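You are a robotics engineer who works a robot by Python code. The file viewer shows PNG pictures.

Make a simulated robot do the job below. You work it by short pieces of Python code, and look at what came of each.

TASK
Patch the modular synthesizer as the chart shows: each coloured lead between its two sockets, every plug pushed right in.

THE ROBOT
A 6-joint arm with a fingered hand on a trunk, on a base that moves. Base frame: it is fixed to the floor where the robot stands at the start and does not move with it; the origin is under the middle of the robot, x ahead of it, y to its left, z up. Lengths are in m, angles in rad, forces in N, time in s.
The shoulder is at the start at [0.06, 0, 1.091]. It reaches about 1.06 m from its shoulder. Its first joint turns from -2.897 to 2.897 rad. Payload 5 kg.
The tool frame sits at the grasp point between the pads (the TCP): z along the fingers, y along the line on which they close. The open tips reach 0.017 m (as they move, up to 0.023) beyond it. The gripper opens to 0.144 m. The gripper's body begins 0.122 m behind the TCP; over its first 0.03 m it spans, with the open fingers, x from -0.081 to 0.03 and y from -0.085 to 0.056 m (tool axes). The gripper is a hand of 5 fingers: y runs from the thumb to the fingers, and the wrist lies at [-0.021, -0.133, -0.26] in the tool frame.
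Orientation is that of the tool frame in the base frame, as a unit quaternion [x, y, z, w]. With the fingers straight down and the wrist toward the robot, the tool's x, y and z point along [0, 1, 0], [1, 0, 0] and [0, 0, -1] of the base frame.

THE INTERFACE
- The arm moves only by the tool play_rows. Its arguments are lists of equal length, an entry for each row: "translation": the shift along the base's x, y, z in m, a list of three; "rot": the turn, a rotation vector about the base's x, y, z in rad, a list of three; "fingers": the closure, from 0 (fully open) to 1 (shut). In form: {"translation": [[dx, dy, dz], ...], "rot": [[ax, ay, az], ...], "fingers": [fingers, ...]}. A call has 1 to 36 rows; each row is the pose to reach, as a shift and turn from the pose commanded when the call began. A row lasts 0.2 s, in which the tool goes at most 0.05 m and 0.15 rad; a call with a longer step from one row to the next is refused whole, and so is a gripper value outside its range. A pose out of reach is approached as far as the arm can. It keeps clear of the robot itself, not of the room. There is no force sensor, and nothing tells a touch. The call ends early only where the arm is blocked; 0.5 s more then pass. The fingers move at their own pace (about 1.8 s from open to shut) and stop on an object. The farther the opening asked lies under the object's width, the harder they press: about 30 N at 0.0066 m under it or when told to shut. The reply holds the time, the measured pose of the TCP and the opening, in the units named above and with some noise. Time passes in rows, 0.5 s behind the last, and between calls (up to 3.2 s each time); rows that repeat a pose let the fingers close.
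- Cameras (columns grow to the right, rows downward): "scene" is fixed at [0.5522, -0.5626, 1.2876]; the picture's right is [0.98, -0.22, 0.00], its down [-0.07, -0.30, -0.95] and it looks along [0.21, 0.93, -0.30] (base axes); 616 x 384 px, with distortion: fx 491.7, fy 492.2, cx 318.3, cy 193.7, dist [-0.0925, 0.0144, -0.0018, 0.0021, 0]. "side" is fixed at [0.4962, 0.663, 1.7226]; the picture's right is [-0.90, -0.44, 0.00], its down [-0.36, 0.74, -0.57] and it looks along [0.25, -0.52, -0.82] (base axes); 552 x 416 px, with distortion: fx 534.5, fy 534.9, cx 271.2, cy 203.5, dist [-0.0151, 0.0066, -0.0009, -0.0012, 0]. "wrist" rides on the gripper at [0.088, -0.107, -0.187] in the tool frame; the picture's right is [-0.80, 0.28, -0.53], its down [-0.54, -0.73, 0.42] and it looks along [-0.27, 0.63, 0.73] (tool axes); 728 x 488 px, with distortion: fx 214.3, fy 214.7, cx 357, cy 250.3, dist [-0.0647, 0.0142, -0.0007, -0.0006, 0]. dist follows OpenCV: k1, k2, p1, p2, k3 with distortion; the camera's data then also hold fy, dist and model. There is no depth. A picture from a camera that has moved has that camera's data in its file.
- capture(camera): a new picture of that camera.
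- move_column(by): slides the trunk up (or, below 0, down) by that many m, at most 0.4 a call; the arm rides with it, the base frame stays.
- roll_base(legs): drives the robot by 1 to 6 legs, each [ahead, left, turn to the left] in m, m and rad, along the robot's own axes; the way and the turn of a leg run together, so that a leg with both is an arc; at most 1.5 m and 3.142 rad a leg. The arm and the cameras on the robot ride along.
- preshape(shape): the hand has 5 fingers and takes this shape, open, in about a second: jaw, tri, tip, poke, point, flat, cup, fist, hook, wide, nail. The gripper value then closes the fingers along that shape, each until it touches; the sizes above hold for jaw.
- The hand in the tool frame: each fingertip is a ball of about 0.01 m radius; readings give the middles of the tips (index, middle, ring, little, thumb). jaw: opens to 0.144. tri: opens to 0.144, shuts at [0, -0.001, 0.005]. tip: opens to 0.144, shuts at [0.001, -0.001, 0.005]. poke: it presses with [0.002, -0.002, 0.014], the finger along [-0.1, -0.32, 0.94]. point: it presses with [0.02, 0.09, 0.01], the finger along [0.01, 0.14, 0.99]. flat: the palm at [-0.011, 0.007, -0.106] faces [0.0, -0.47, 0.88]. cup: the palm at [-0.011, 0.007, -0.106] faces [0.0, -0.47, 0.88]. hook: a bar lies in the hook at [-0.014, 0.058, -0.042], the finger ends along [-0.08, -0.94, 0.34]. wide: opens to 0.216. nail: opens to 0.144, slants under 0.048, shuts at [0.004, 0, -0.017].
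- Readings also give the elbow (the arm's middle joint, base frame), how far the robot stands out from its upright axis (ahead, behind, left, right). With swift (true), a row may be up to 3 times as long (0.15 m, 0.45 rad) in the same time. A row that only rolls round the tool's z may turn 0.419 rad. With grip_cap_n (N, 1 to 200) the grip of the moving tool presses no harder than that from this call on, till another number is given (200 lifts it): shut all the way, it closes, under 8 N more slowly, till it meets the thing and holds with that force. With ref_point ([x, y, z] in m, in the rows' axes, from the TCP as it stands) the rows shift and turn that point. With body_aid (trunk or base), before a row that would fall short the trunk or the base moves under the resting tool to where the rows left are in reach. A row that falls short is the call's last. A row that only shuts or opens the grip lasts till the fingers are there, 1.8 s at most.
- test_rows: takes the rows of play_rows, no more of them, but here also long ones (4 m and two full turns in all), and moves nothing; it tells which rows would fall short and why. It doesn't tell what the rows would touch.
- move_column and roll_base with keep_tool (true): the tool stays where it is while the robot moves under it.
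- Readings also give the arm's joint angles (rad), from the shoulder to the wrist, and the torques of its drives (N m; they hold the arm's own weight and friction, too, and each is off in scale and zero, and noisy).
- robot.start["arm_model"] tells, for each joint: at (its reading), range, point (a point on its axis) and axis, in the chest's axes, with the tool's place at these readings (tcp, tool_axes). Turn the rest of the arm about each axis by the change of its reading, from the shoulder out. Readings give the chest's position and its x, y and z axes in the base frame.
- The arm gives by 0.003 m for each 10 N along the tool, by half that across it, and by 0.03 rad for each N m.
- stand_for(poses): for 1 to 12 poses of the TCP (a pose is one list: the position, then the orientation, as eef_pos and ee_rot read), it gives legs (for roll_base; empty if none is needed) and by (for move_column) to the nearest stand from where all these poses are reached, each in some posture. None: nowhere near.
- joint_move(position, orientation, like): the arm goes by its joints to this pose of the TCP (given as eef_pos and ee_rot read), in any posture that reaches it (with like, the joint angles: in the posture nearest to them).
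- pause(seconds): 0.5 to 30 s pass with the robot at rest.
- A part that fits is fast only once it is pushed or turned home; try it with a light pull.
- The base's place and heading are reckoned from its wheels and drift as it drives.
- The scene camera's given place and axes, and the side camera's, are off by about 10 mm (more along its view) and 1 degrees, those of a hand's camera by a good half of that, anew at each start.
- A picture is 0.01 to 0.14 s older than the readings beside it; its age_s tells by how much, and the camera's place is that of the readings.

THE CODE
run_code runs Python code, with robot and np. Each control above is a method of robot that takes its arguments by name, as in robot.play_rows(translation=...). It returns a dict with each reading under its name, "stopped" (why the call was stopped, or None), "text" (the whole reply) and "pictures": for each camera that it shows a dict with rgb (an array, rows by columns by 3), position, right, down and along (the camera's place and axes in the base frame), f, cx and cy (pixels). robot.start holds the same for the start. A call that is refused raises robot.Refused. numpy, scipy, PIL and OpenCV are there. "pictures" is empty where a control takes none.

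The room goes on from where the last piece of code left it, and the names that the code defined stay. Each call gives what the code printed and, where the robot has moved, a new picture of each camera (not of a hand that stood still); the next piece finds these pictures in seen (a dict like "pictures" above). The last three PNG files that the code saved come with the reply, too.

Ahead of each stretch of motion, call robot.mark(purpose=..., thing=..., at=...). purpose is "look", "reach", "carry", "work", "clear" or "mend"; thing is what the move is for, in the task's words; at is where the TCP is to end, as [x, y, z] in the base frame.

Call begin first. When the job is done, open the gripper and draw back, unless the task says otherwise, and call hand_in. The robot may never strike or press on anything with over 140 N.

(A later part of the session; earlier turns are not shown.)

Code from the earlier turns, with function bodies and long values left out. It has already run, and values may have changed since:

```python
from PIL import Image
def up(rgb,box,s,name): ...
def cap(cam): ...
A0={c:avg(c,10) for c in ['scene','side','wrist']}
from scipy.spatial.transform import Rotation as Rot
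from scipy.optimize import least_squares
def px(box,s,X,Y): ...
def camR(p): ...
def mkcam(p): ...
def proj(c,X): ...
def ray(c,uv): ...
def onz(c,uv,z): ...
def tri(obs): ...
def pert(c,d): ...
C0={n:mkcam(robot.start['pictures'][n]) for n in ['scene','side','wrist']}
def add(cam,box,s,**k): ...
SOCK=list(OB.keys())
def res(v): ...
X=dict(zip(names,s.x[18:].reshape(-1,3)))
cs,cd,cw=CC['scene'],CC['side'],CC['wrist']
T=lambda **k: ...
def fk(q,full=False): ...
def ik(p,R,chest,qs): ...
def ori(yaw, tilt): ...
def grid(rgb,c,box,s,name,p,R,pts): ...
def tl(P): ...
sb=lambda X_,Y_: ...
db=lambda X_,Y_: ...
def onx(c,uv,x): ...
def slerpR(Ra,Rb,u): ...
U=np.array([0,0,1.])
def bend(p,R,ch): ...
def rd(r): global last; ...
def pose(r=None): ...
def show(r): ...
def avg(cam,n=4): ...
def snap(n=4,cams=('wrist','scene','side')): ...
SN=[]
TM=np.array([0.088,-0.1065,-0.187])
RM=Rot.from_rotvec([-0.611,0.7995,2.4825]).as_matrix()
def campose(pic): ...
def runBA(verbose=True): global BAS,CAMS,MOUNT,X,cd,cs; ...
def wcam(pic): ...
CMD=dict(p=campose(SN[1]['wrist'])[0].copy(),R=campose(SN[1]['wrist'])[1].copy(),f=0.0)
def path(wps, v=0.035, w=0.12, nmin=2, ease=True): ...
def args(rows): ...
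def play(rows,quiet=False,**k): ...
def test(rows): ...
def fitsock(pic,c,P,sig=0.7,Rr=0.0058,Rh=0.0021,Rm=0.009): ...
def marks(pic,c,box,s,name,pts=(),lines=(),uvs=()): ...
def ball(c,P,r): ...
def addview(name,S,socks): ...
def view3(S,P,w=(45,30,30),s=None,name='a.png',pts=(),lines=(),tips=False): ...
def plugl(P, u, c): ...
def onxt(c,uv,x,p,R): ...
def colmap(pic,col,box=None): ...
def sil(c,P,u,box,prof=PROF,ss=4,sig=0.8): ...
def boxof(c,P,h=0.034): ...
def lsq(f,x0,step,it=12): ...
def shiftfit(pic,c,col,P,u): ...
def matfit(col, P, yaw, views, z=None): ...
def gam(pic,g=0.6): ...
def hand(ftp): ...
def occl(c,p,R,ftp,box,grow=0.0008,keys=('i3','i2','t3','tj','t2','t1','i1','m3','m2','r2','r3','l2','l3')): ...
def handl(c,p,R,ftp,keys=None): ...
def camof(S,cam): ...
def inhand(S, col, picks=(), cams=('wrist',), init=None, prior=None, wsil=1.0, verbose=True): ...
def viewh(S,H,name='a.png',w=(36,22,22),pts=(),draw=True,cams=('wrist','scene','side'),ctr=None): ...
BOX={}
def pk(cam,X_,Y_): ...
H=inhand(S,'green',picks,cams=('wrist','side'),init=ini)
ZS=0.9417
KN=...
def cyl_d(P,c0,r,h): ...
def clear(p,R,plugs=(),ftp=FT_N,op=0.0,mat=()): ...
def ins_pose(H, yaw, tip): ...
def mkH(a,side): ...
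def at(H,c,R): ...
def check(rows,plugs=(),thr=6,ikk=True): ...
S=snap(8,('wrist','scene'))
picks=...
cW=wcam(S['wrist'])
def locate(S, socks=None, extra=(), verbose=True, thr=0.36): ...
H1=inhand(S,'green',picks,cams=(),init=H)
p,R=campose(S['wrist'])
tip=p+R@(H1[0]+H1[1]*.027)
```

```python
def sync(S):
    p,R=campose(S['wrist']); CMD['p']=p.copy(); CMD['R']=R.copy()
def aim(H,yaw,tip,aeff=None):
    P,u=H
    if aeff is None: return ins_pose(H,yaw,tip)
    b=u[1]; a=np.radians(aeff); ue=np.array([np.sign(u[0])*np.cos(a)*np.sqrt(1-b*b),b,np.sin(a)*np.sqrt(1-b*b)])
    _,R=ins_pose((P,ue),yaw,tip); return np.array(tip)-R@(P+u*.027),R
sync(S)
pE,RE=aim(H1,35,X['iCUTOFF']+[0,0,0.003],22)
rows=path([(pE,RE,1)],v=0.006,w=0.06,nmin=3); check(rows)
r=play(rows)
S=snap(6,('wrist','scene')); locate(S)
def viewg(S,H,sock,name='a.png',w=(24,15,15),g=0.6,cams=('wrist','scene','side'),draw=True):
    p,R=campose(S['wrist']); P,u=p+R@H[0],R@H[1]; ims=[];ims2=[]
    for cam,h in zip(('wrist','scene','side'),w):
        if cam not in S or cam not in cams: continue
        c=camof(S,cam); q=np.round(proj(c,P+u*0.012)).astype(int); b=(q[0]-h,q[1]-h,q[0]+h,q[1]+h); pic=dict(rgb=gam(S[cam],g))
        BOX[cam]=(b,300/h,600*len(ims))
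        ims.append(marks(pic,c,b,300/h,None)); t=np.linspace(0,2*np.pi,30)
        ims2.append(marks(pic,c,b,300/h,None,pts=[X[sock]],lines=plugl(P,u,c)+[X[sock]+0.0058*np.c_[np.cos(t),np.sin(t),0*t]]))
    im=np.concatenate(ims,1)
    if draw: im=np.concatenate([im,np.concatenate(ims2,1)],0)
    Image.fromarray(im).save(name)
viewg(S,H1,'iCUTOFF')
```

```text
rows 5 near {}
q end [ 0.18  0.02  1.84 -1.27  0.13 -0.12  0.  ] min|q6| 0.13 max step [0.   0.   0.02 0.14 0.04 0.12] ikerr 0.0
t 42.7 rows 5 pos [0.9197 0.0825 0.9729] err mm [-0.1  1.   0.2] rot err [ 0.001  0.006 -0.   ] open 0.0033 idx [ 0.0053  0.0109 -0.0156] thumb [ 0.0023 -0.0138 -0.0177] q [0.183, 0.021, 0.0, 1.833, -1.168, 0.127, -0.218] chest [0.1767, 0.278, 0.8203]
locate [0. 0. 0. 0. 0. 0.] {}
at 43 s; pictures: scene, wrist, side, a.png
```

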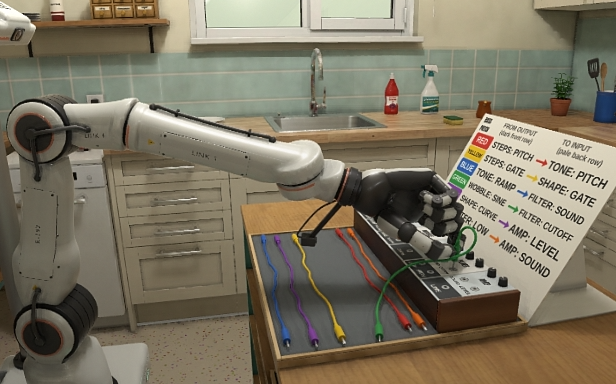

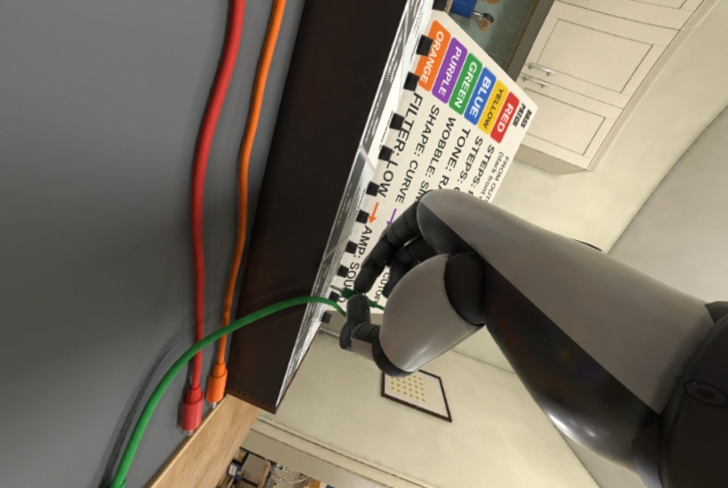

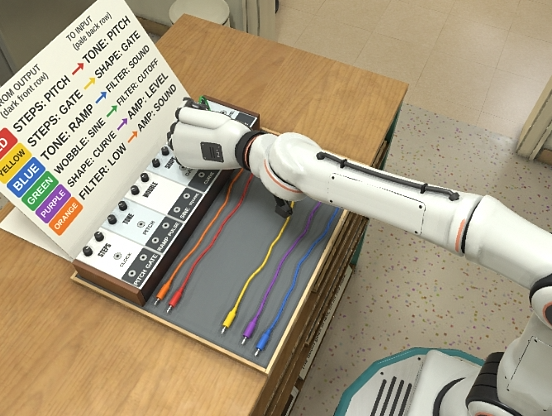

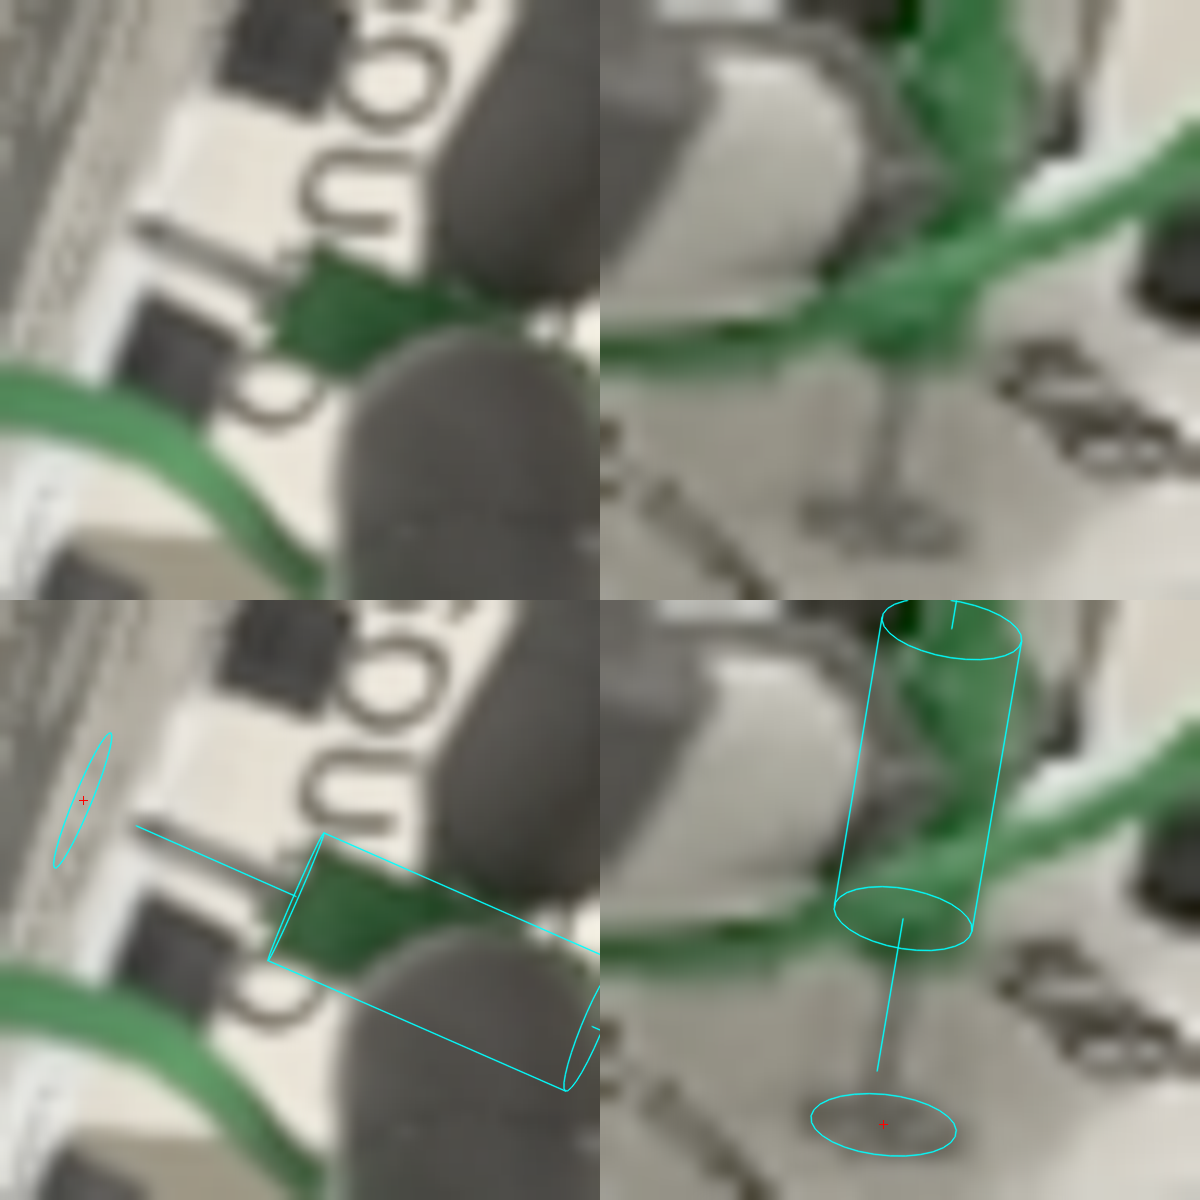

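```python
KP=[0.0068,0.0058,0.0125]
def knobfit(pic,c,K,kp=None,excl=None):
    r0,r1,h=kp or KP; Pm=K+[0,0,h/2]; z=(Pm-c['t'])@c['R'][:,2]
    if z<0.05: return None
    b=boxof(c,Pm,0.014)
    if b[0]<0 or b[1]<0 or b[2]>pic['f32'].shape[1] or b[3]>pic['f32'].shape[0]: return None
    g=pic['f32'][b[1]:b[3],b[0]:b[2]].mean(2); pr=[(-h/2,r0,h/2,r1)]
    uv=proj(c,Pm); x=np.zeros(2)
    for rep in range(2):
        cc=dict(c); cc['cx']+=x[0]; cc['cy']+=x[1]; mg=2.2*z/c['f']
        w=sil(cc,Pm,U,b,[(-h/2-mg,r0+mg,h/2+mg,r1+mg)])>0.4
        if w.sum()<12: return None
        gg=np.clip(g,np.percentile(g[w],22),np.percentile(g[w],78))[w]
        def f(x):
            cc=dict(c); cc['cx']+=x[0]; cc['cy']+=x[1]; s=sil(cc,Pm,U,b,pr,sig=0.6)[w]; A=np.c_[np.ones(len(s)),s]; co=np.linalg.lstsq(A,gg,rcond=None)[0]; f.co=co; return (A@co-gg)
        x,r_=lsq(f,x,[.3,.3])
        if np.abs(x).max()>4: return None
    return uv+x,np.sqrt((r_**2).mean())/max(abs(f.co[1]),1),f.co
Sh=[s for s in SN if 'orig' in s['wrist']][0]
KV=[('side',A0['side'],cd),('scene',A0['scene'],cs),('wrist',A0['wrist'],CAMS['wrist']),('s2',SN[2]['wrist'],CAMS['s2']),('s3',SN[3]['wrist'],CAMS['s3']),('s6',SN[6]['wrist'],CAMS['s6']),('h',Sh['wrist'],wcam(Sh['wrist']))]
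for rep in range(2):
  for i,K in enumerate(KN):
    ob=[]
    for vn,pic,c in KV:
        o=knobfit(pic,c,K)
        if o and o[1]<0.2 and o[2][1]<-40: ob.append((c,o[0],vn,o[1]))
    s=least_squares(lambda P: np.concatenate([proj(c,P)-uv for c,uv,_,_ in ob]),K+[0,0,KP[2]/2],loss='soft_l1',f_scale=.3,x_scale=1e-3)
    KN[i]=s.x-[0,0,KP[2]/2]
    if rep: print(i,KN[i],{vn:((proj(c,s.x)-uv).round(1).tolist(),round(e,2)) for c,uv,vn,e in ob})
```

```text
0 [0.9575 0.4025 0.9419] {'side': ([-0.0, 0.0], np.float64(0.15))}
1 [0.9582 0.3702 0.9413] {'side': ([-0.0, -0.2], np.float64(0.15)), 'wrist': ([-0.2, 0.0], np.float64(0.17)), 's2': ([-0.0, -0.0], np.float64(0.09)), 's3': ([0.0, 0.0], np.float64(0.12)), 's6': ([-0.0, 0.1], np.float64(0.1))}
2 [0.9584 0.3321 0.941 ] {'side': ([-0.0, -0.0], np.float64(0.11)), 'wrist': ([-0.1, -0.0], np.float64(0.19)), 's2': ([0.1, 0.0], np.float64(0.1)), 's3': ([0.0, -0.1], np.float64(0.13)), 's6': ([-0.0, 0.0], np.float64(0.09))}
3 [0.9585 0.3001 0.941 ] {'side': ([-0.0, -0.1], np.float64(0.14)), 'wrist': ([-0.1, 0.1], np.float64(0.13)), 's2': ([0.0, 0.0], np.float64(0.1)), 's3': ([-0.0, 0.0], np.float64(0.11)), 's6': ([-0.1, -0.0], np.float64(0.08))}
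4 [0.9583 0.2623 0.9413] {'side': ([-0.0, -0.0], np.float64(0.15)), 's2': ([0.0, -0.0], np.float64(0.15)), 's3': ([0.0, -0.1], np.float64(0.13)), 's6': ([-0.0, 0.1], np.float64(0.11))}
5 [0.9591 0.2301 0.9408] {'side': ([-0.1, -0.1], np.float64(0.16)), 's2': ([0.1, 0.0], np.float64(0.12)), 's3': ([0.0, 0.1], np.float64(0.12)), 's6': ([-0.0, 0.1], np.float64(0.14)), 'h': ([0.1, -0.1], np.float64(0.17))}
6 [0.9591 0.1922 0.9407] {'side': ([-0.1, -0.2], np.float64(0.13)), 's2': ([0.1, 0.0], np.float64(0.13)), 's3': ([0.1, 0.1], np.float64(0.11)), 's6': ([-0.0, 0.1], np.float64(0.1)), 'h': ([0.1, -0.1], np.float64(0.16))}
7 [0.9589 0.1602 0.9407] {'side': ([-0.1, -0.1], np.float64(0.11)), 'wrist': ([0.1, 0.1], np.float64(0.19)), 's2': ([0.1, 0.0], np.float64(0.14)), 's3': ([0.0, 0.1], np.float64(0.16)), 's6': ([-0.1, 0.2], np.float64(0.11)), 'h': ([0.1, -0.1], np.float64(0.17))}
8 [0.9592 0.1222 0.9406] {'side': ([-0.0, 0.0], np.float64(0.12)), 'scene': ([0.1, -0.1], np.float64(0.14)), 's2': ([-0.0, 0.2], np.float64(0.12)), 's3': ([0.0, 0.1], np.float64(0.12)), 's6': ([-0.1, 0.2], np.float64(0.11)), 'h': ([0.7, 0.0], np.float64(0.15))}
9 [0.9593 0.0903 0.9409] {'side': ([-0.1, -0.1], np.float64(0.14)), 'scene': ([0.0, -0.1], np.float64(0.11)), 'wrist': ([-0.1, 0.2], np.float64(0.19)), 's2': ([0.0, -0.0], np.float64(0.11)), 's3': ([0.0, 0.0], np.float64(0.15)), 's6': ([-0.1, 0.1], np.float64(0.14))}
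10 [0.9593 0.0524 0.9407] {'side': ([-0.2, -0.1], np.float64(0.1)), 'scene': ([0.0, -0.2], np.float64(0.12)), 'wrist': ([-0.1, 0.2], np.float64(0.17)), 's2': ([0.0, -0.0], np.float64(0.11)), 's3': ([0.1, 0.1], np.float64(0.11)), 's6': ([-0.0, 0.1], np.float64(0.1))}
11 [0.9593 0.0201 0.9407] {'scene': ([0.0, 0.0], np.float64(0.14))}
at 43 s; pictures: none, as the robot has not moved
```

```python
KN[0]=np.array([0.9581,0.4022,0.9411])
def knobobs(S,thr=0.19):
    pic=S['wrist']
    if 'orig' in pic: pic.update(pic['orig'])
    p,R=campose(pic); c=wcam(pic); ob=[]
    for i,K in enumerate(KN):
        Pm=K+[0,0,KP[2]/2]
        if (Pm-c['t'])@c['R'][:,2]<0.05: continue
        uv=proj(c,Pm)
        if not(20<uv[0]<708 and 20<uv[1]<468): continue
        if occl(c,p,R,S['ft'],(int(uv[0])-5,int(uv[1])-5,int(uv[0])+6,int(uv[1])+6),0.001,keys=[k for k in hand(S['ft']) if k not in('cam','wrist')]).max()>0: continue
        o=knobfit(pic,c,K)
        if o and o[1]<thr and o[2][1]<-40: ob.append((Pm,o[0],0.3,'k%d'%i))
    return ob
def loc(S,extra=(),**k): locate(S,extra=knobobs(S)+list(extra),**k)
loc(S)
def rel(S,H,sock):
    p,R=campose(S['wrist']); tip=p+R@(H[0]+H[1]*.027); d=R@H[1]
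    print('tip-socket',((tip-X[sock])*1e3).round(2),'lean deg',np.degrees(d[:2]).round(1),'hand-cmd',((p-CMD['p'])*1e3).round(1))
    return tip-X[sock]
rel(S,H1,'iCUTOFF')
picks=[('wrist',.027,pk('wrist',131,224),.3),('scene',.013,pk('scene',905,343),.5),('scene',.024,pk('scene',887,462),.6),('wrist',.013,pk('wrist',290,294),.6)]
H2=inhand(S,'green',picks,cams=(),init=H1,prior=np.array([.001,.001,.001,.03,.03])); rel(S,H2,'iCUTOFF')
viewg(S,H2,'iCUTOFF')
marks(S['wrist'],wcam(S['wrist']),(300,130,420,340),6,'b.png',pts=[K+[0,0,KP[2]/2] for K in KN])
```

```text
locate [ 0.2  1.5 -1.7 -0.4  0.7  0.4] {'k8': [-0.1, -0.1]}
tip-socket [-0.78  1.66  3.15] lean deg [-2.7  3.7] hand-cmd [-0.6  1.5  0.1]
centre [ 5.  -2.  -7.7] a 18.3 b 2.1 tip [30.6 -1.   0.8] pick res [[-0.1, 0.0], [-0.1, -0.3], [-0.1, -0.3], [-0.0, 0.0]]
tip-socket [0.03 1.16 2.62] lean deg [-2.1  3.5] hand-cmd [-0.6  1.5  0.1]
at 43 s; pictures: a.png, b.png
```

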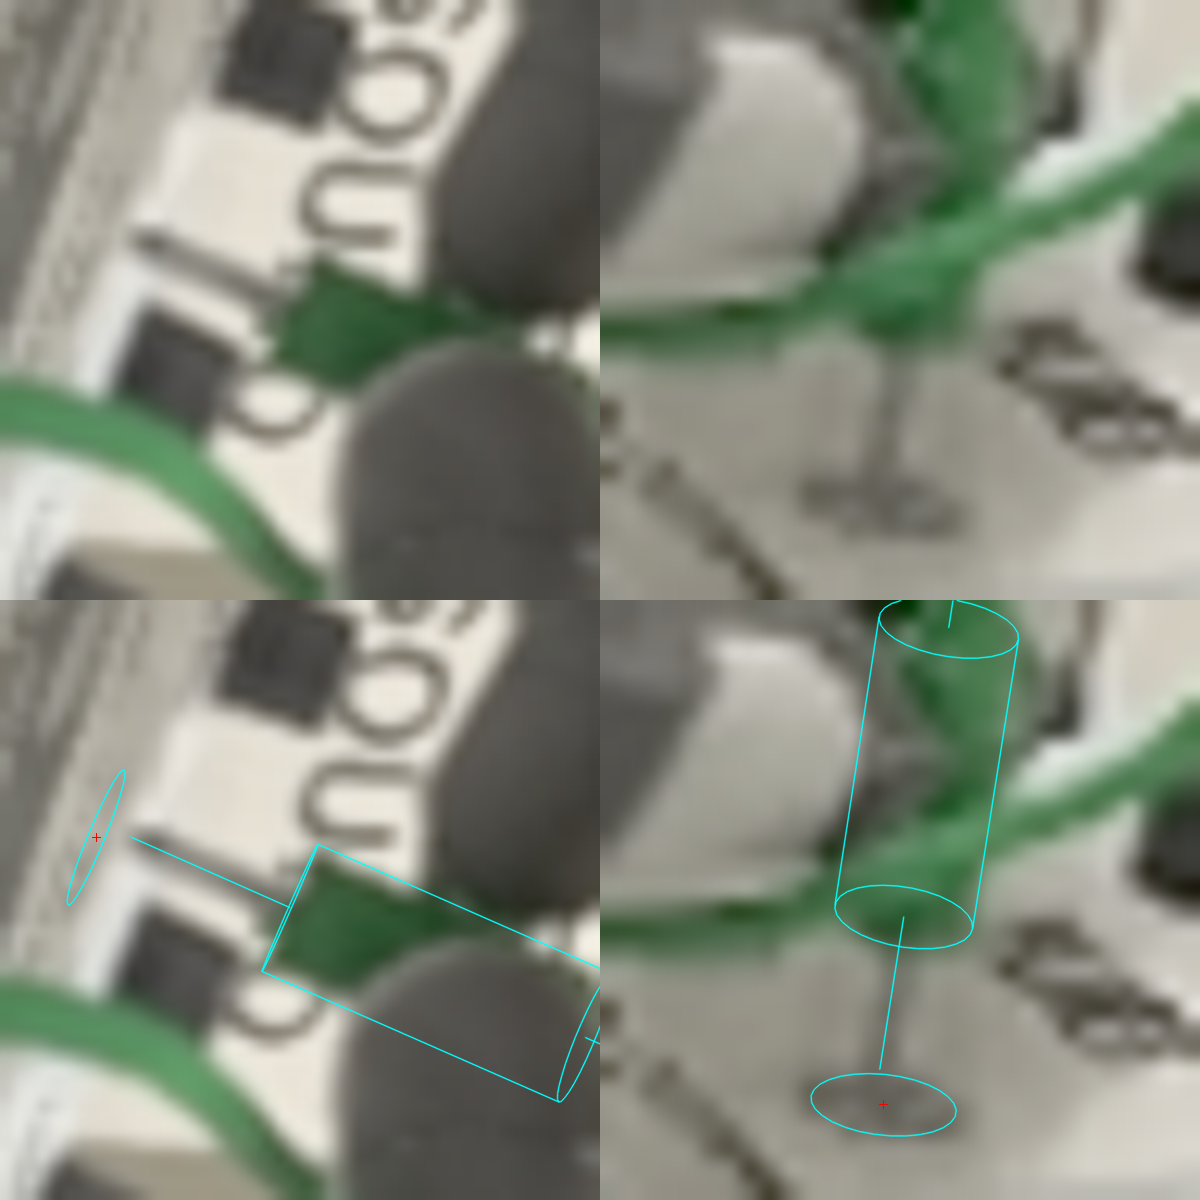

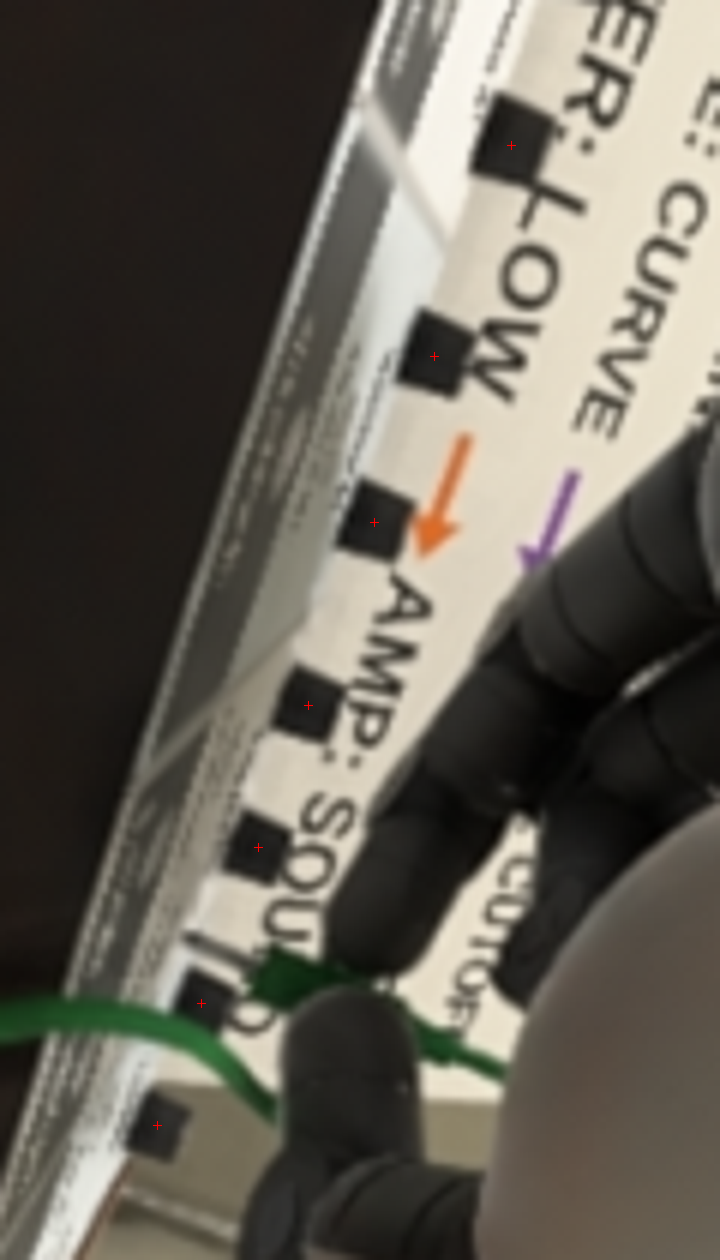

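```python
robot.mark(purpose='work',thing='green plug into FILTER: CUTOFF',at=(X['iCUTOFF']+[0,0,0.014]).round(3).tolist())
sync(S); p=CMD['p'].copy(); R=CMD['R']
rows=[(p+np.array(d)*1e-3,R,1) for d in [(-0.3,-1.1,-0.8),(-0.3,-1.1,-2.6),(-0.4,-0.9,-4.6),(-0.7,-0.4,-7),(-1.0,0.2,-9.6)]]
r=play(rows); print(r['joint torques'])
S=snap(4,('wrist','scene')); locate(S,extra=knobobs(S,0.27)); rel(S,H2,'iCUTOFF'); viewg(S,H2,'iCUTOFF')
```

```text
t 44.2 rows 5 pos [0.9188 0.0826 0.9626] err mm [ 0.7 -0.7 -0.6] rot err [-0.001  0.002 -0.002] open 0.0033 idx [ 0.0053  0.0109 -0.0156] thumb [ 0.002  -0.014  -0.0169] q [0.182, 0.024, 0.0, 1.854, -1.375, 0.12, -0.005] chest [0.1767, 0.2781, 0.8204]
[0.25, -21.27, -0.59, -18.13, 0.1, -0.56, 0.45]
locate [-1.2  1.4 -0.9  0.6  0.8  3.8] {'k2': [0.1, -0.0], 'k3': [-0.2, 0.0], 'k4': [0.2, -0.3], 'k5': [-0.1, 0.0], 'k6': [-0.5, 0.1], 'k7': [0.5, 0.1], 'k11': [-0.2, -0.1]}
tip-socket [-0.01  2.15 -8.12] lean deg [-2.2  3.6] hand-cmd [ 1.   0.8 -1.2]
at 44 s; pictures: scene, wrist, side, a.png
```

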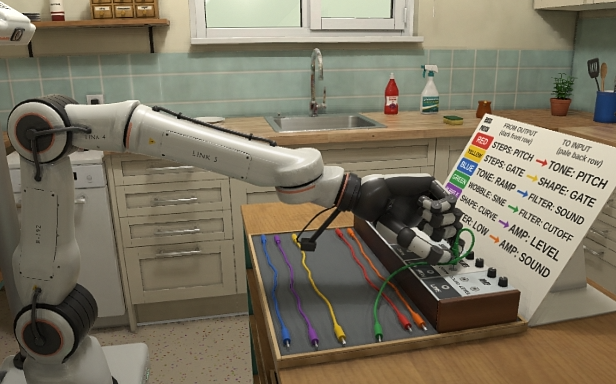

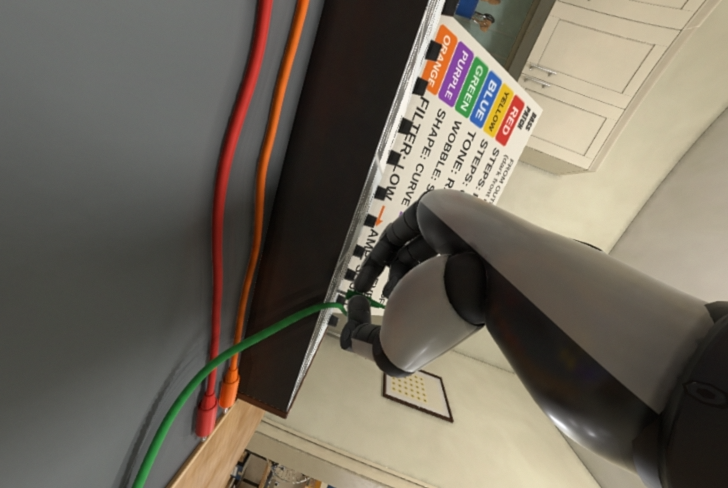

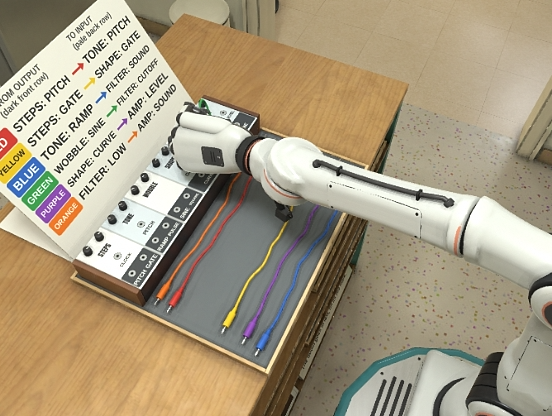

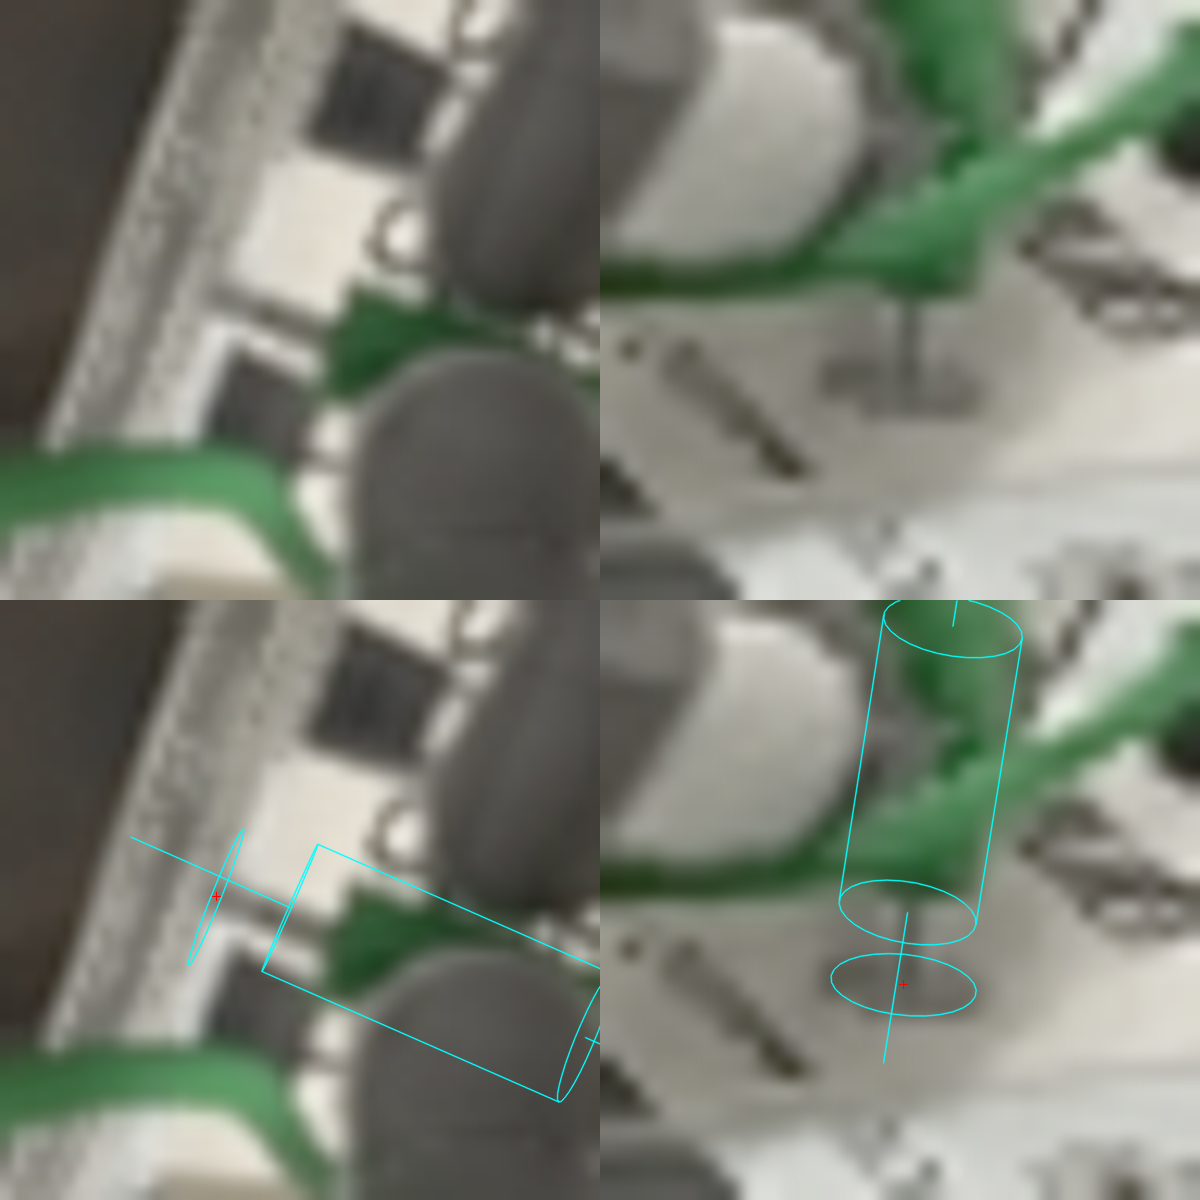

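```python
p=CMD['p'].copy(); R=CMD['R']
rows=[(p+np.array(d)*1e-3,R,1) for d in [(0,-0.3,0),(0,-0.5,-0.5),(0,-0.5,-3),(0,-0.5,-6),(0,-0.5,-9),(0,-0.5,-10.5)]]
r=play(rows,grip_cap_n=15); print(r['joint torques'])
S=snap(4,('wrist','scene')); locate(S,extra=knobobs(S,0.27)); rel(S,H2,'iCUTOFF'); viewg(S,H2,'iCUTOFF')
```

```text
t 45.7 rows 6 pos [0.9187 0.0828 0.9557] err mm [0.6 0.  3. ] rot err [-0.001 -0.001 -0.001] open 0.0024 idx [ 0.0042  0.0106 -0.0146] thumb [ 0.0008 -0.0135 -0.0179] q [0.185, 0.028, 0.0, 1.869, -1.599, 0.115, 0.223] chest [0.1764, 0.2782, 0.8204]
[0.11, -16.92, -0.38, -13.65, 0.41, 0.17, 0.58]
locate [-0.9 -0.1 -1.   0.4  0.7  2.5] {'k2': [0.1, 0.0], 'k3': [-0.0, 0.0], 'k4': [0.3, -0.3], 'k5': [-0.2, 0.0], 'k6': [-0.3, 0.2], 'k11': [0.0, -0.0]}
tip-socket [ -0.53   1.25 -15.8 ] lean deg [-2.   3.6] hand-cmd [0.4 0.3 1.7]
at 46 s; pictures: scene, wrist, side, a.png
```

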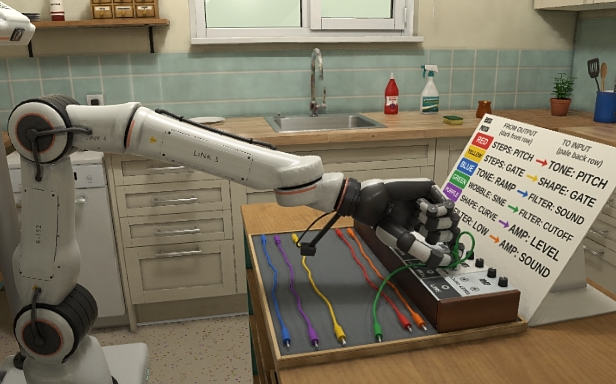

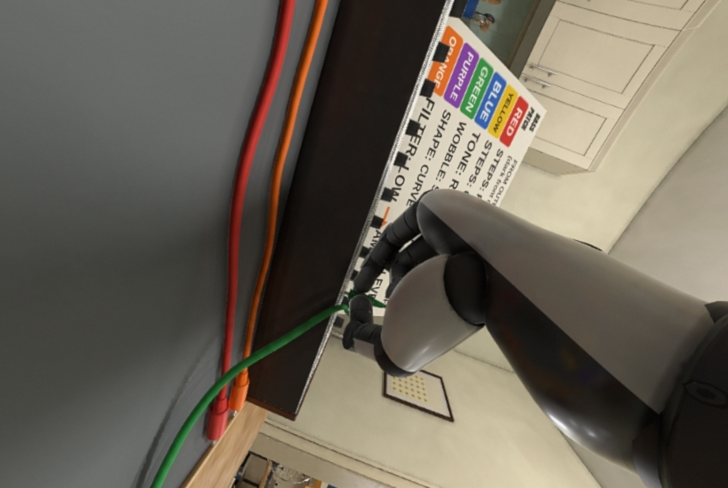

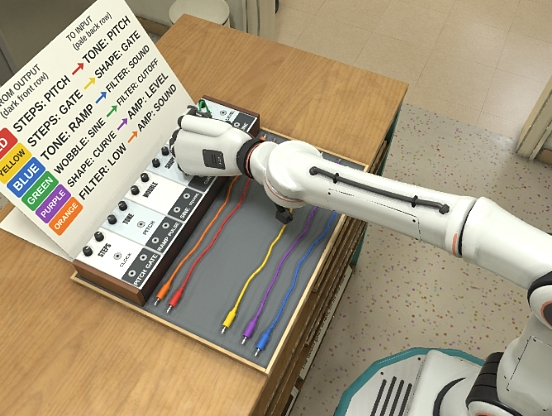

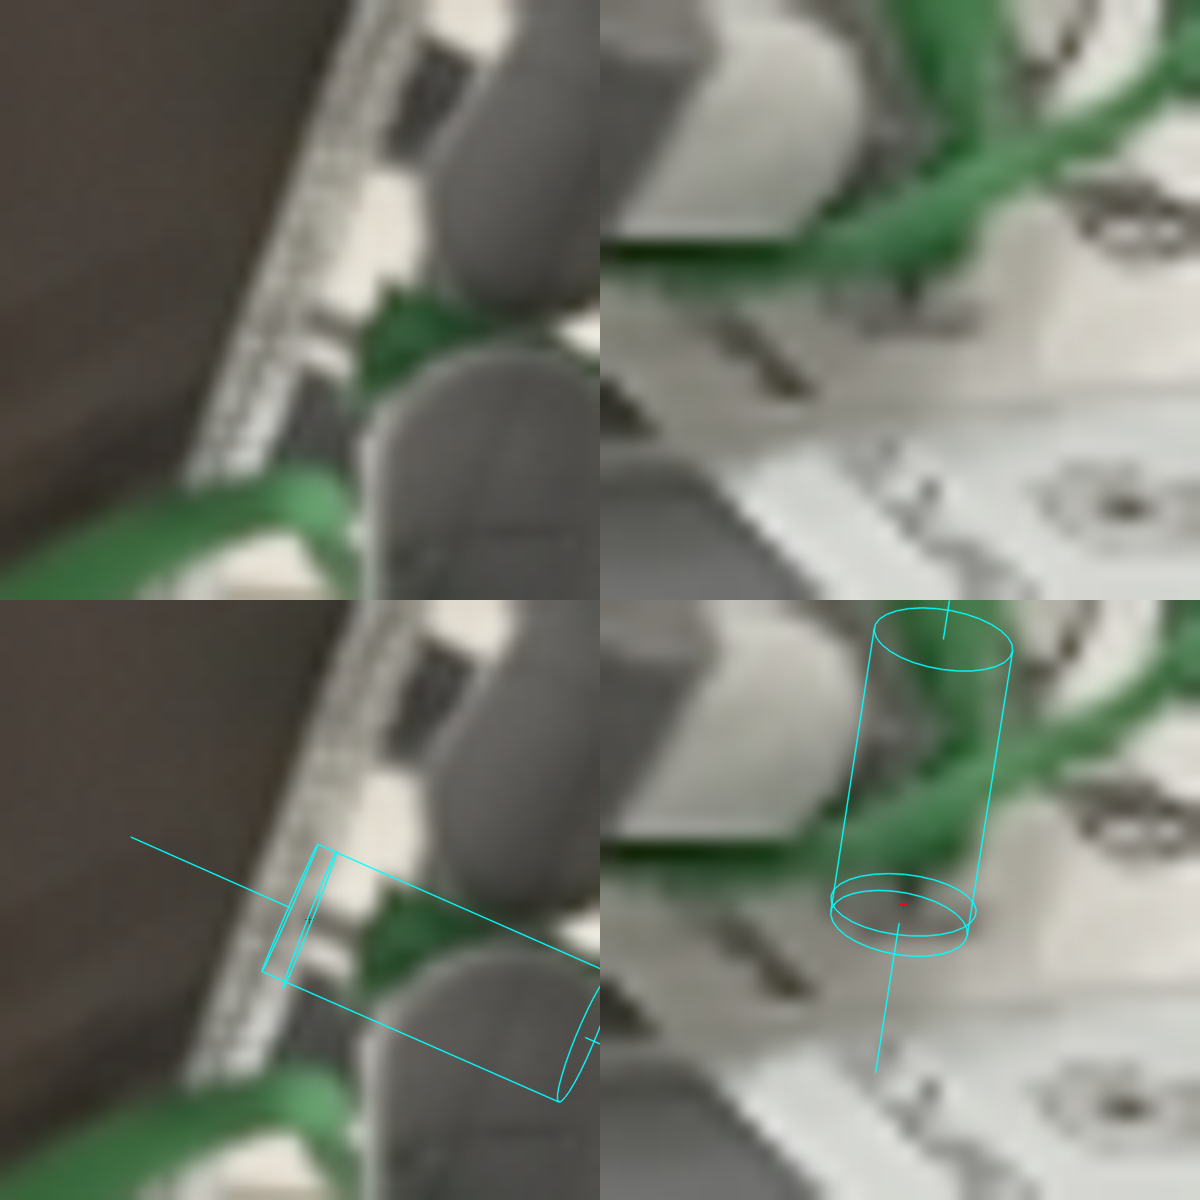

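```python
p,R=campose(S['wrist']); mid=p+R@np.array([0.0037,-0.001,-0.0165]); print((mid-X['iCUTOFF'])*1e3)
CMD['p']=CMD['p']+[0.0004,0.0003,-0.0005]; R=CMD['R']
GB=np.array([0.0037,-0.001,-0.0165])
top=X['iCUTOFF']+[0,0,0.0048+0.024]-R@GB
pn=p.copy()
rows=[(pn,R,0.885),(pn,R,0.885),(pn*0.5+top*0.5+[0,0,0.002],R,0.885),(top,R,0.885)]
check(rows); r=play(rows); print(r['joint torques'])
S=snap(3,('wrist','scene')); locate(S,extra=knobobs(S,0.27))
def Hsock(S,sock,gap=0.0):
    p,R=campose(S['wrist']); return R.T@(X[sock]+[0,0,gap+0.013]-p),R.T@np.array([0,0,-1.])
viewg(S,Hsock(S,'iCUTOFF',0.0048),'iCUTOFF',w=(30,20,20))
```

```text
[-3.0888  6.471  15.6492]
rows 4 near {'case': (4.2, 'i2', 0)}
q end [ 0.19  0.03  1.84 -1.25  0.11 -0.13  0.  ] min|q6| 0.11 max step [0.01 0.   0.02 0.21 0.   0.21] ikerr 0.0
t 46.9 rows 4 pos [0.9221 0.075  0.9674] err mm [ 0.5 -1.6 -0.1] rot err [ 0.001  0.001 -0.001] open 0.0164 idx [ 0.0039  0.0187 -0.0149] thumb [ 0.0026 -0.0208 -0.0178] q [0.195, 0.035, 0.0, 1.831, -1.215, 0.11, -0.166] chest [0.1768, 0.278, 0.8203]
[-0.07, -23.45, -0.5, -19.89, -0.18, -1.07, 0.36]
locate [-0.3  2.3  0.3 -1.4 -0.1  1.1] {'k2': [0.1, 0.0], 'k3': [-0.1, 0.0], 'k4': [0.3, -0.3], 'k5': [-0.3, 0.1], 'k6': [-0.8, -0.1], 'k7': [0.2, -0.0], 'k8': [0.0, 0.0], 'k9': [0.2, 0.1]}
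at 47 s; pictures: scene, wrist, side, a.png
```

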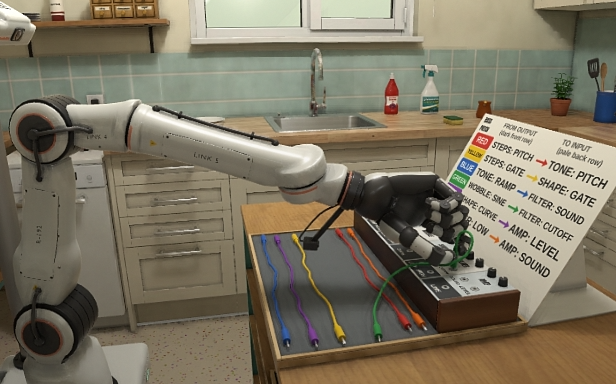

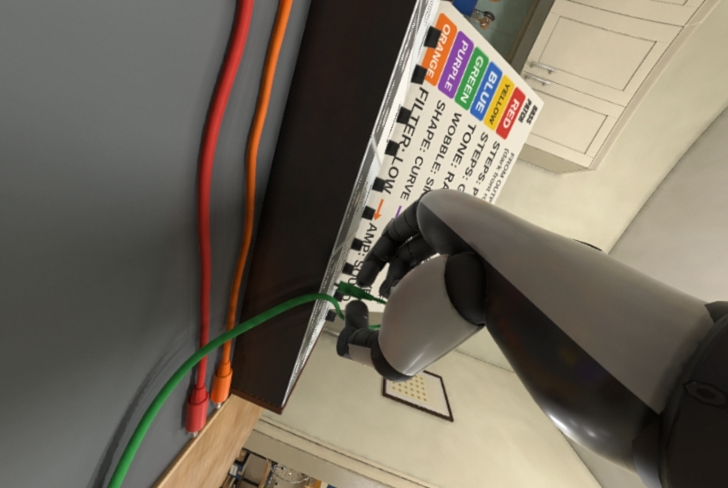

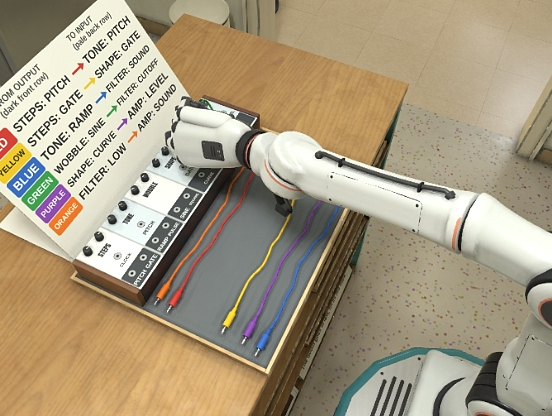

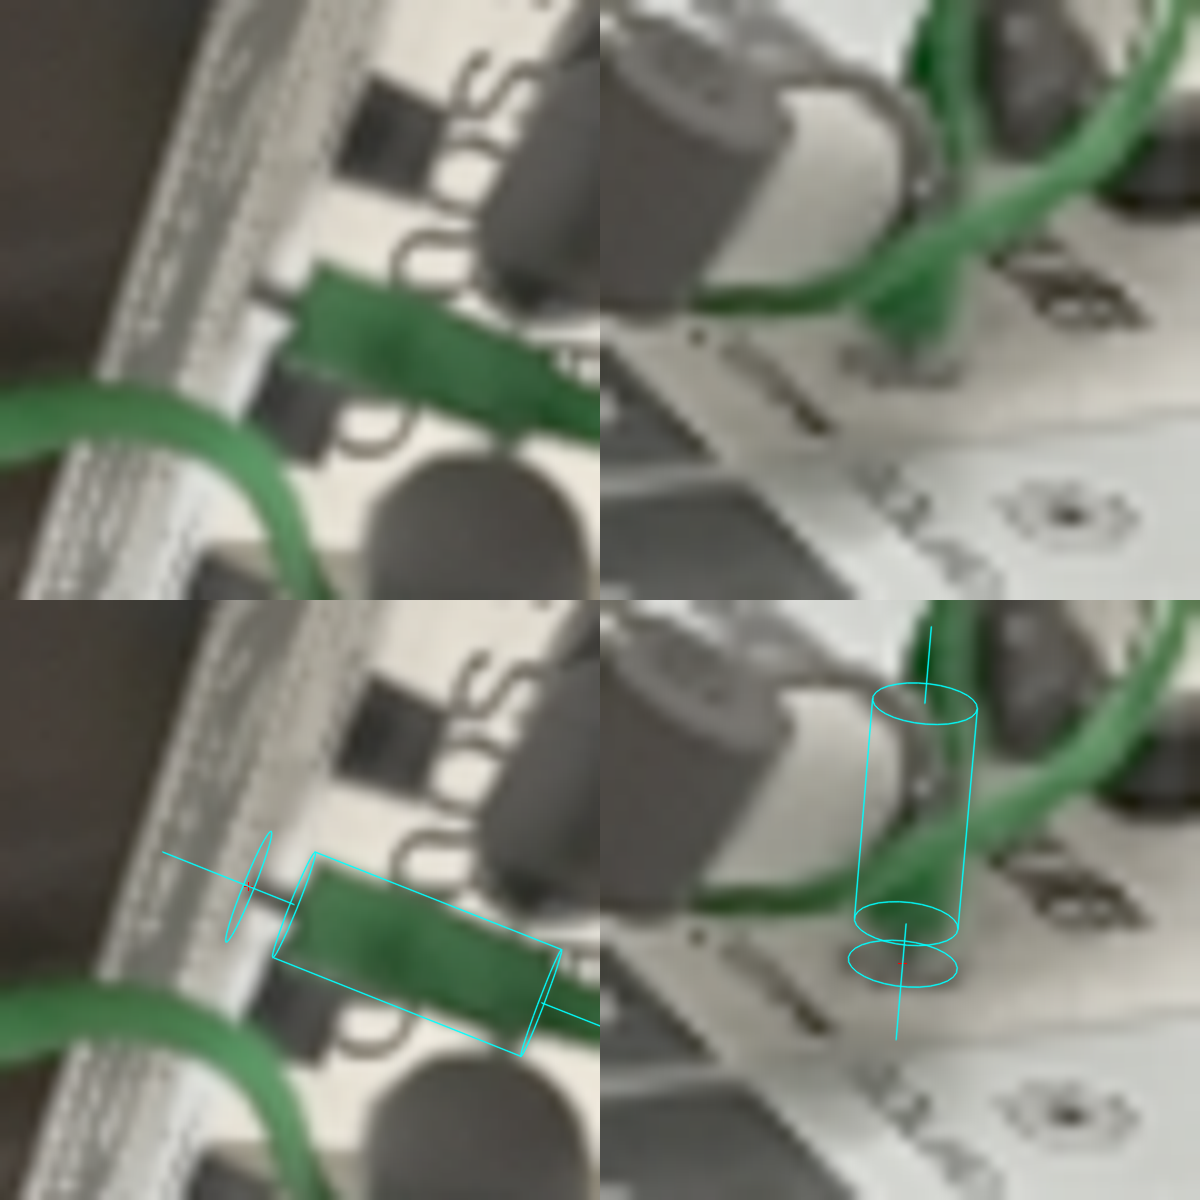

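```python
sync(S); p=CMD['p'].copy(); R=CMD['R']; e=(X['iCUTOFF']-(p+R@GB)); print(e); e[2]=0
rows=[(p+e+[0,0,-0.001],R,1)]*3+[(p+e+[0,0,-d*1e-3],R,1) for d in (3,6,9,12)]
r=play(rows,grip_cap_n=25); print(r['joint torques'])
S=snap(3,('wrist','scene')); locate(S,extra=knobobs(S,0.27))
viewg(S,Hsock(S,'iCUTOFF',0.0),'iCUTOFF',w=(30,20,20)); p_,R_=campose(S['wrist']); print((p_+R_@GB-X['iCUTOFF'])*1e3)
```

```text
[-0.0008  0.0002 -0.0286]
t 48.7 rows 7 pos [0.9213 0.0753 0.9597] err mm [-0.3 -1.3  4.3] rot err [ 0.006 -0.004 -0.002] open 0.0056 idx [ 0.0047  0.0117 -0.0164] thumb [ 0.0027 -0.0131 -0.0183] q [0.197, 0.035, 0.0, 1.852, -1.463, 0.099, 0.091] chest [0.1765, 0.2782, 0.8204]
[1.64, -17.34, -0.55, -13.84, 0.27, 0.41, 0.48]
locate [ 0.4  2.1 -0.7  0.8  0.4  2. ] {'k2': [0.1, -0.0], 'k3': [-0.2, 0.1], 'k4': [0.3, -0.2], 'k6': [-0.6, 0.1], 'k7': [0.2, 0.0], 'k11': [-0.1, -0.2]}
[-0.9832  0.6069 20.3488]
at 49 s; pictures: scene, wrist, side, a.png
```

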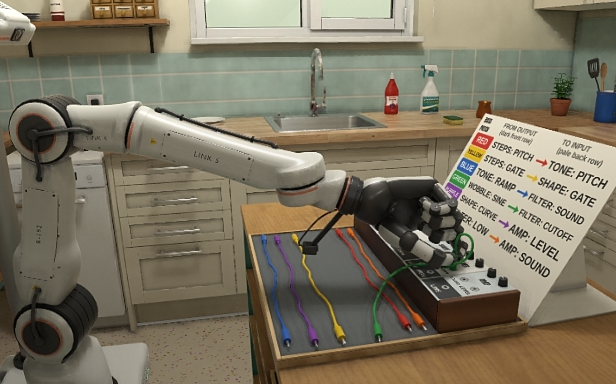

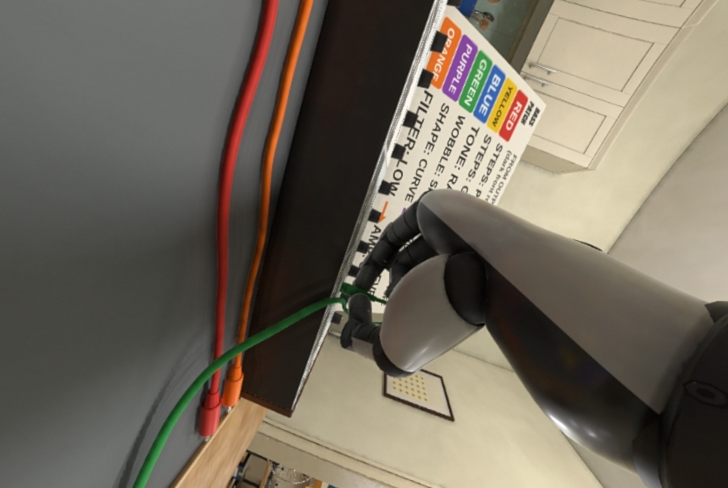

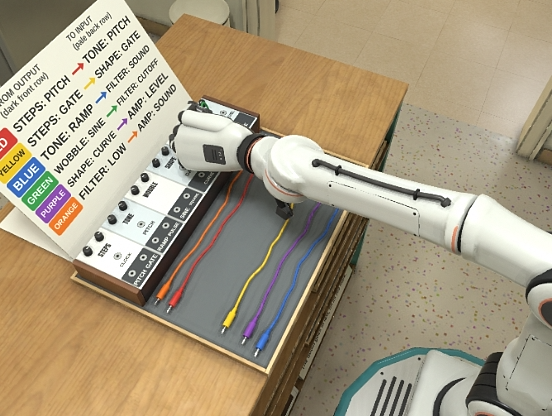

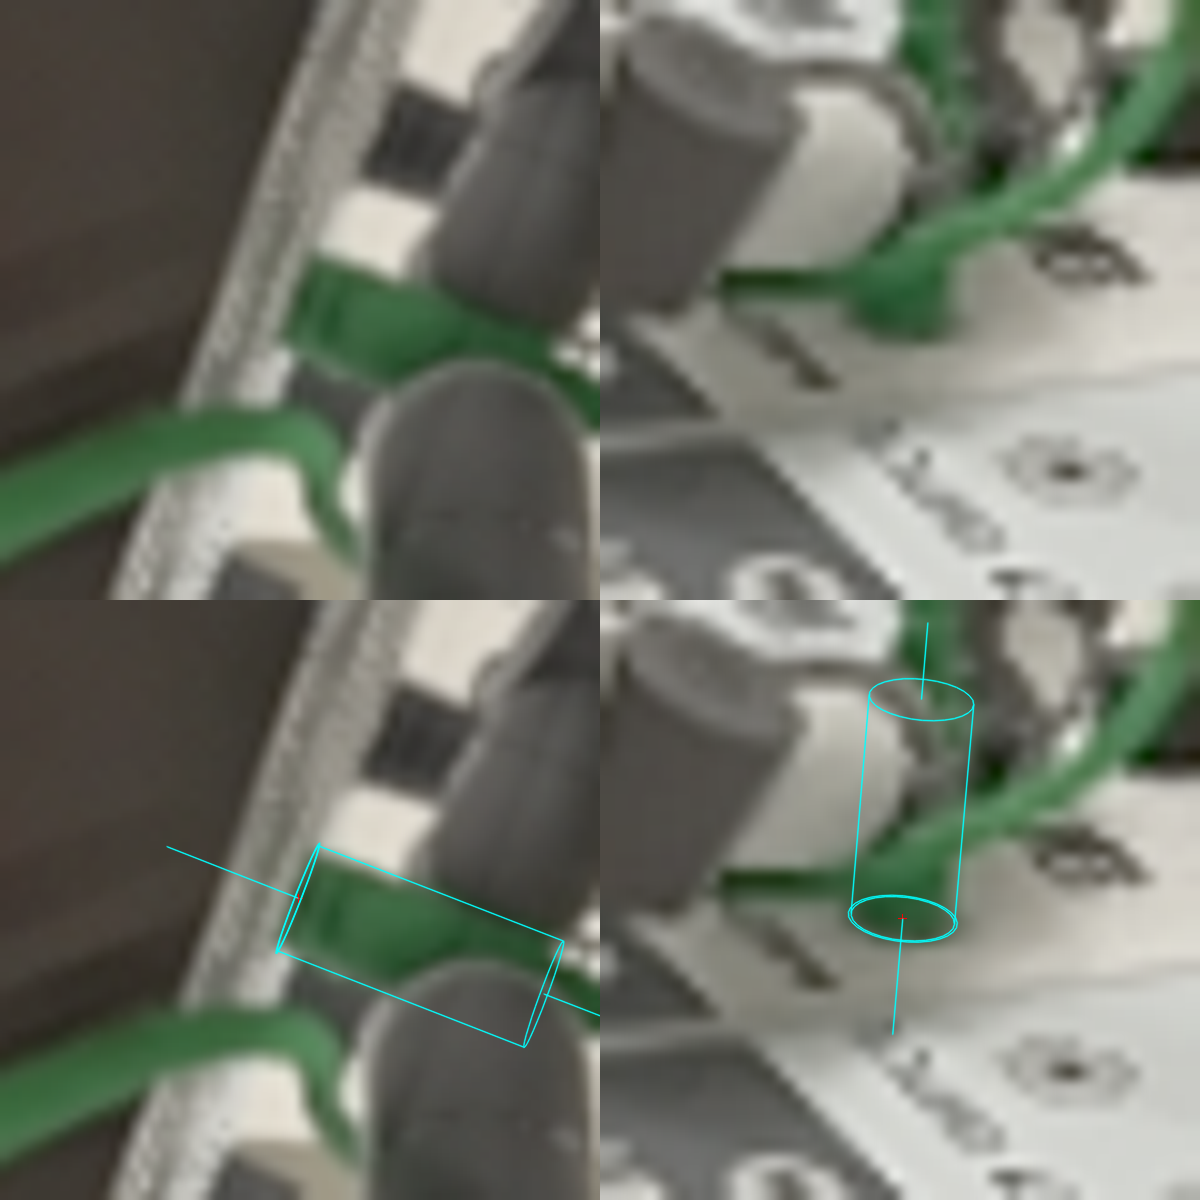

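```python
p=CMD['p'].copy(); R=CMD['R']
r=play([(p+[0,0,0.003],R,1),(p+[0,0,0.0056],R,1)]); print(r['joint torques'])
S=snap(2,('wrist','scene')); locate(S,extra=knobobs(S,0.27),verbose=False)
viewg(S,Hsock(S,'iCUTOFF',0.0),'iCUTOFF',w=(30,20,20),draw=False); p_,R_=campose(S['wrist']); print((p_+R_@GB-X['iCUTOFF'])*1e3)
robot.mark(purpose='clear',thing='green plug in FILTER: CUTOFF',at=[0.84,0.13,1.03])
p=p+[0,0,0.0045]; back=-R[:,2].copy(); back[2]=0; back/=np.linalg.norm(back)
CMD_=dict(CMD)
r=play([(p,R,0.87),(p,R,0.87)],quiet=True)
rows=path([(p+back*0.03+[0,0,0.012],R,0.87),(p+back*0.075+[-0.03,0,0.075],ori(25,-55),0.87)],v=[0.015,0.03]); check(rows,['iCUTOFF'])
r=play(rows)
S=snap(4); up(S['scene']['rgb'],(330,180,530,370),6,'b.png'); up(S['wrist']['rgb'],(100,150,460,488),3.5,'c.png')
```

```text
t 49.8 rows 2 pos [0.9224 0.0753 0.9608] err mm [ 0.8 -1.3 -0.2] rot err [ 0.001 -0.003 -0.003] open 0.0052 idx [ 0.0047  0.0117 -0.0164] thumb [ 0.0027 -0.0131 -0.0183] q [0.197, 0.035, 0.0, 1.847, -1.388, 0.103, 0.012] chest [0.1767, 0.2781, 0.8202]
[1.06, -23.01, -0.5, -20.1, -0.38, -0.36, 0.24]
[-0.1607  0.3283 21.1755]
rows 8 near {'iCUTOFF': (-2.5, 't3', 0)}
q end [ 0.03 -0.12  1.73 -0.8   0.65 -0.62  0.  ] min|q6| 0.11 max step [0.03 0.03 0.05 0.22 0.14 0.22] ikerr 0.0
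t 52.9 rows 8 pos [0.8492 0.1364 1.0346] err mm [-0.1 -2.2 -0.3] rot err [-0.002 -0.004 -0.006] open 0.0199 idx [ 0.0041  0.02   -0.0161] thumb [ 0.0032 -0.021  -0.0174] q [0.044, -0.12, 0.0, 1.726, -0.792, 0.642, -0.614] chest [0.1765, 0.2782, 0.8203]
at 53 s; pictures: scene, wrist, side, a.png, b.png, c.png
```

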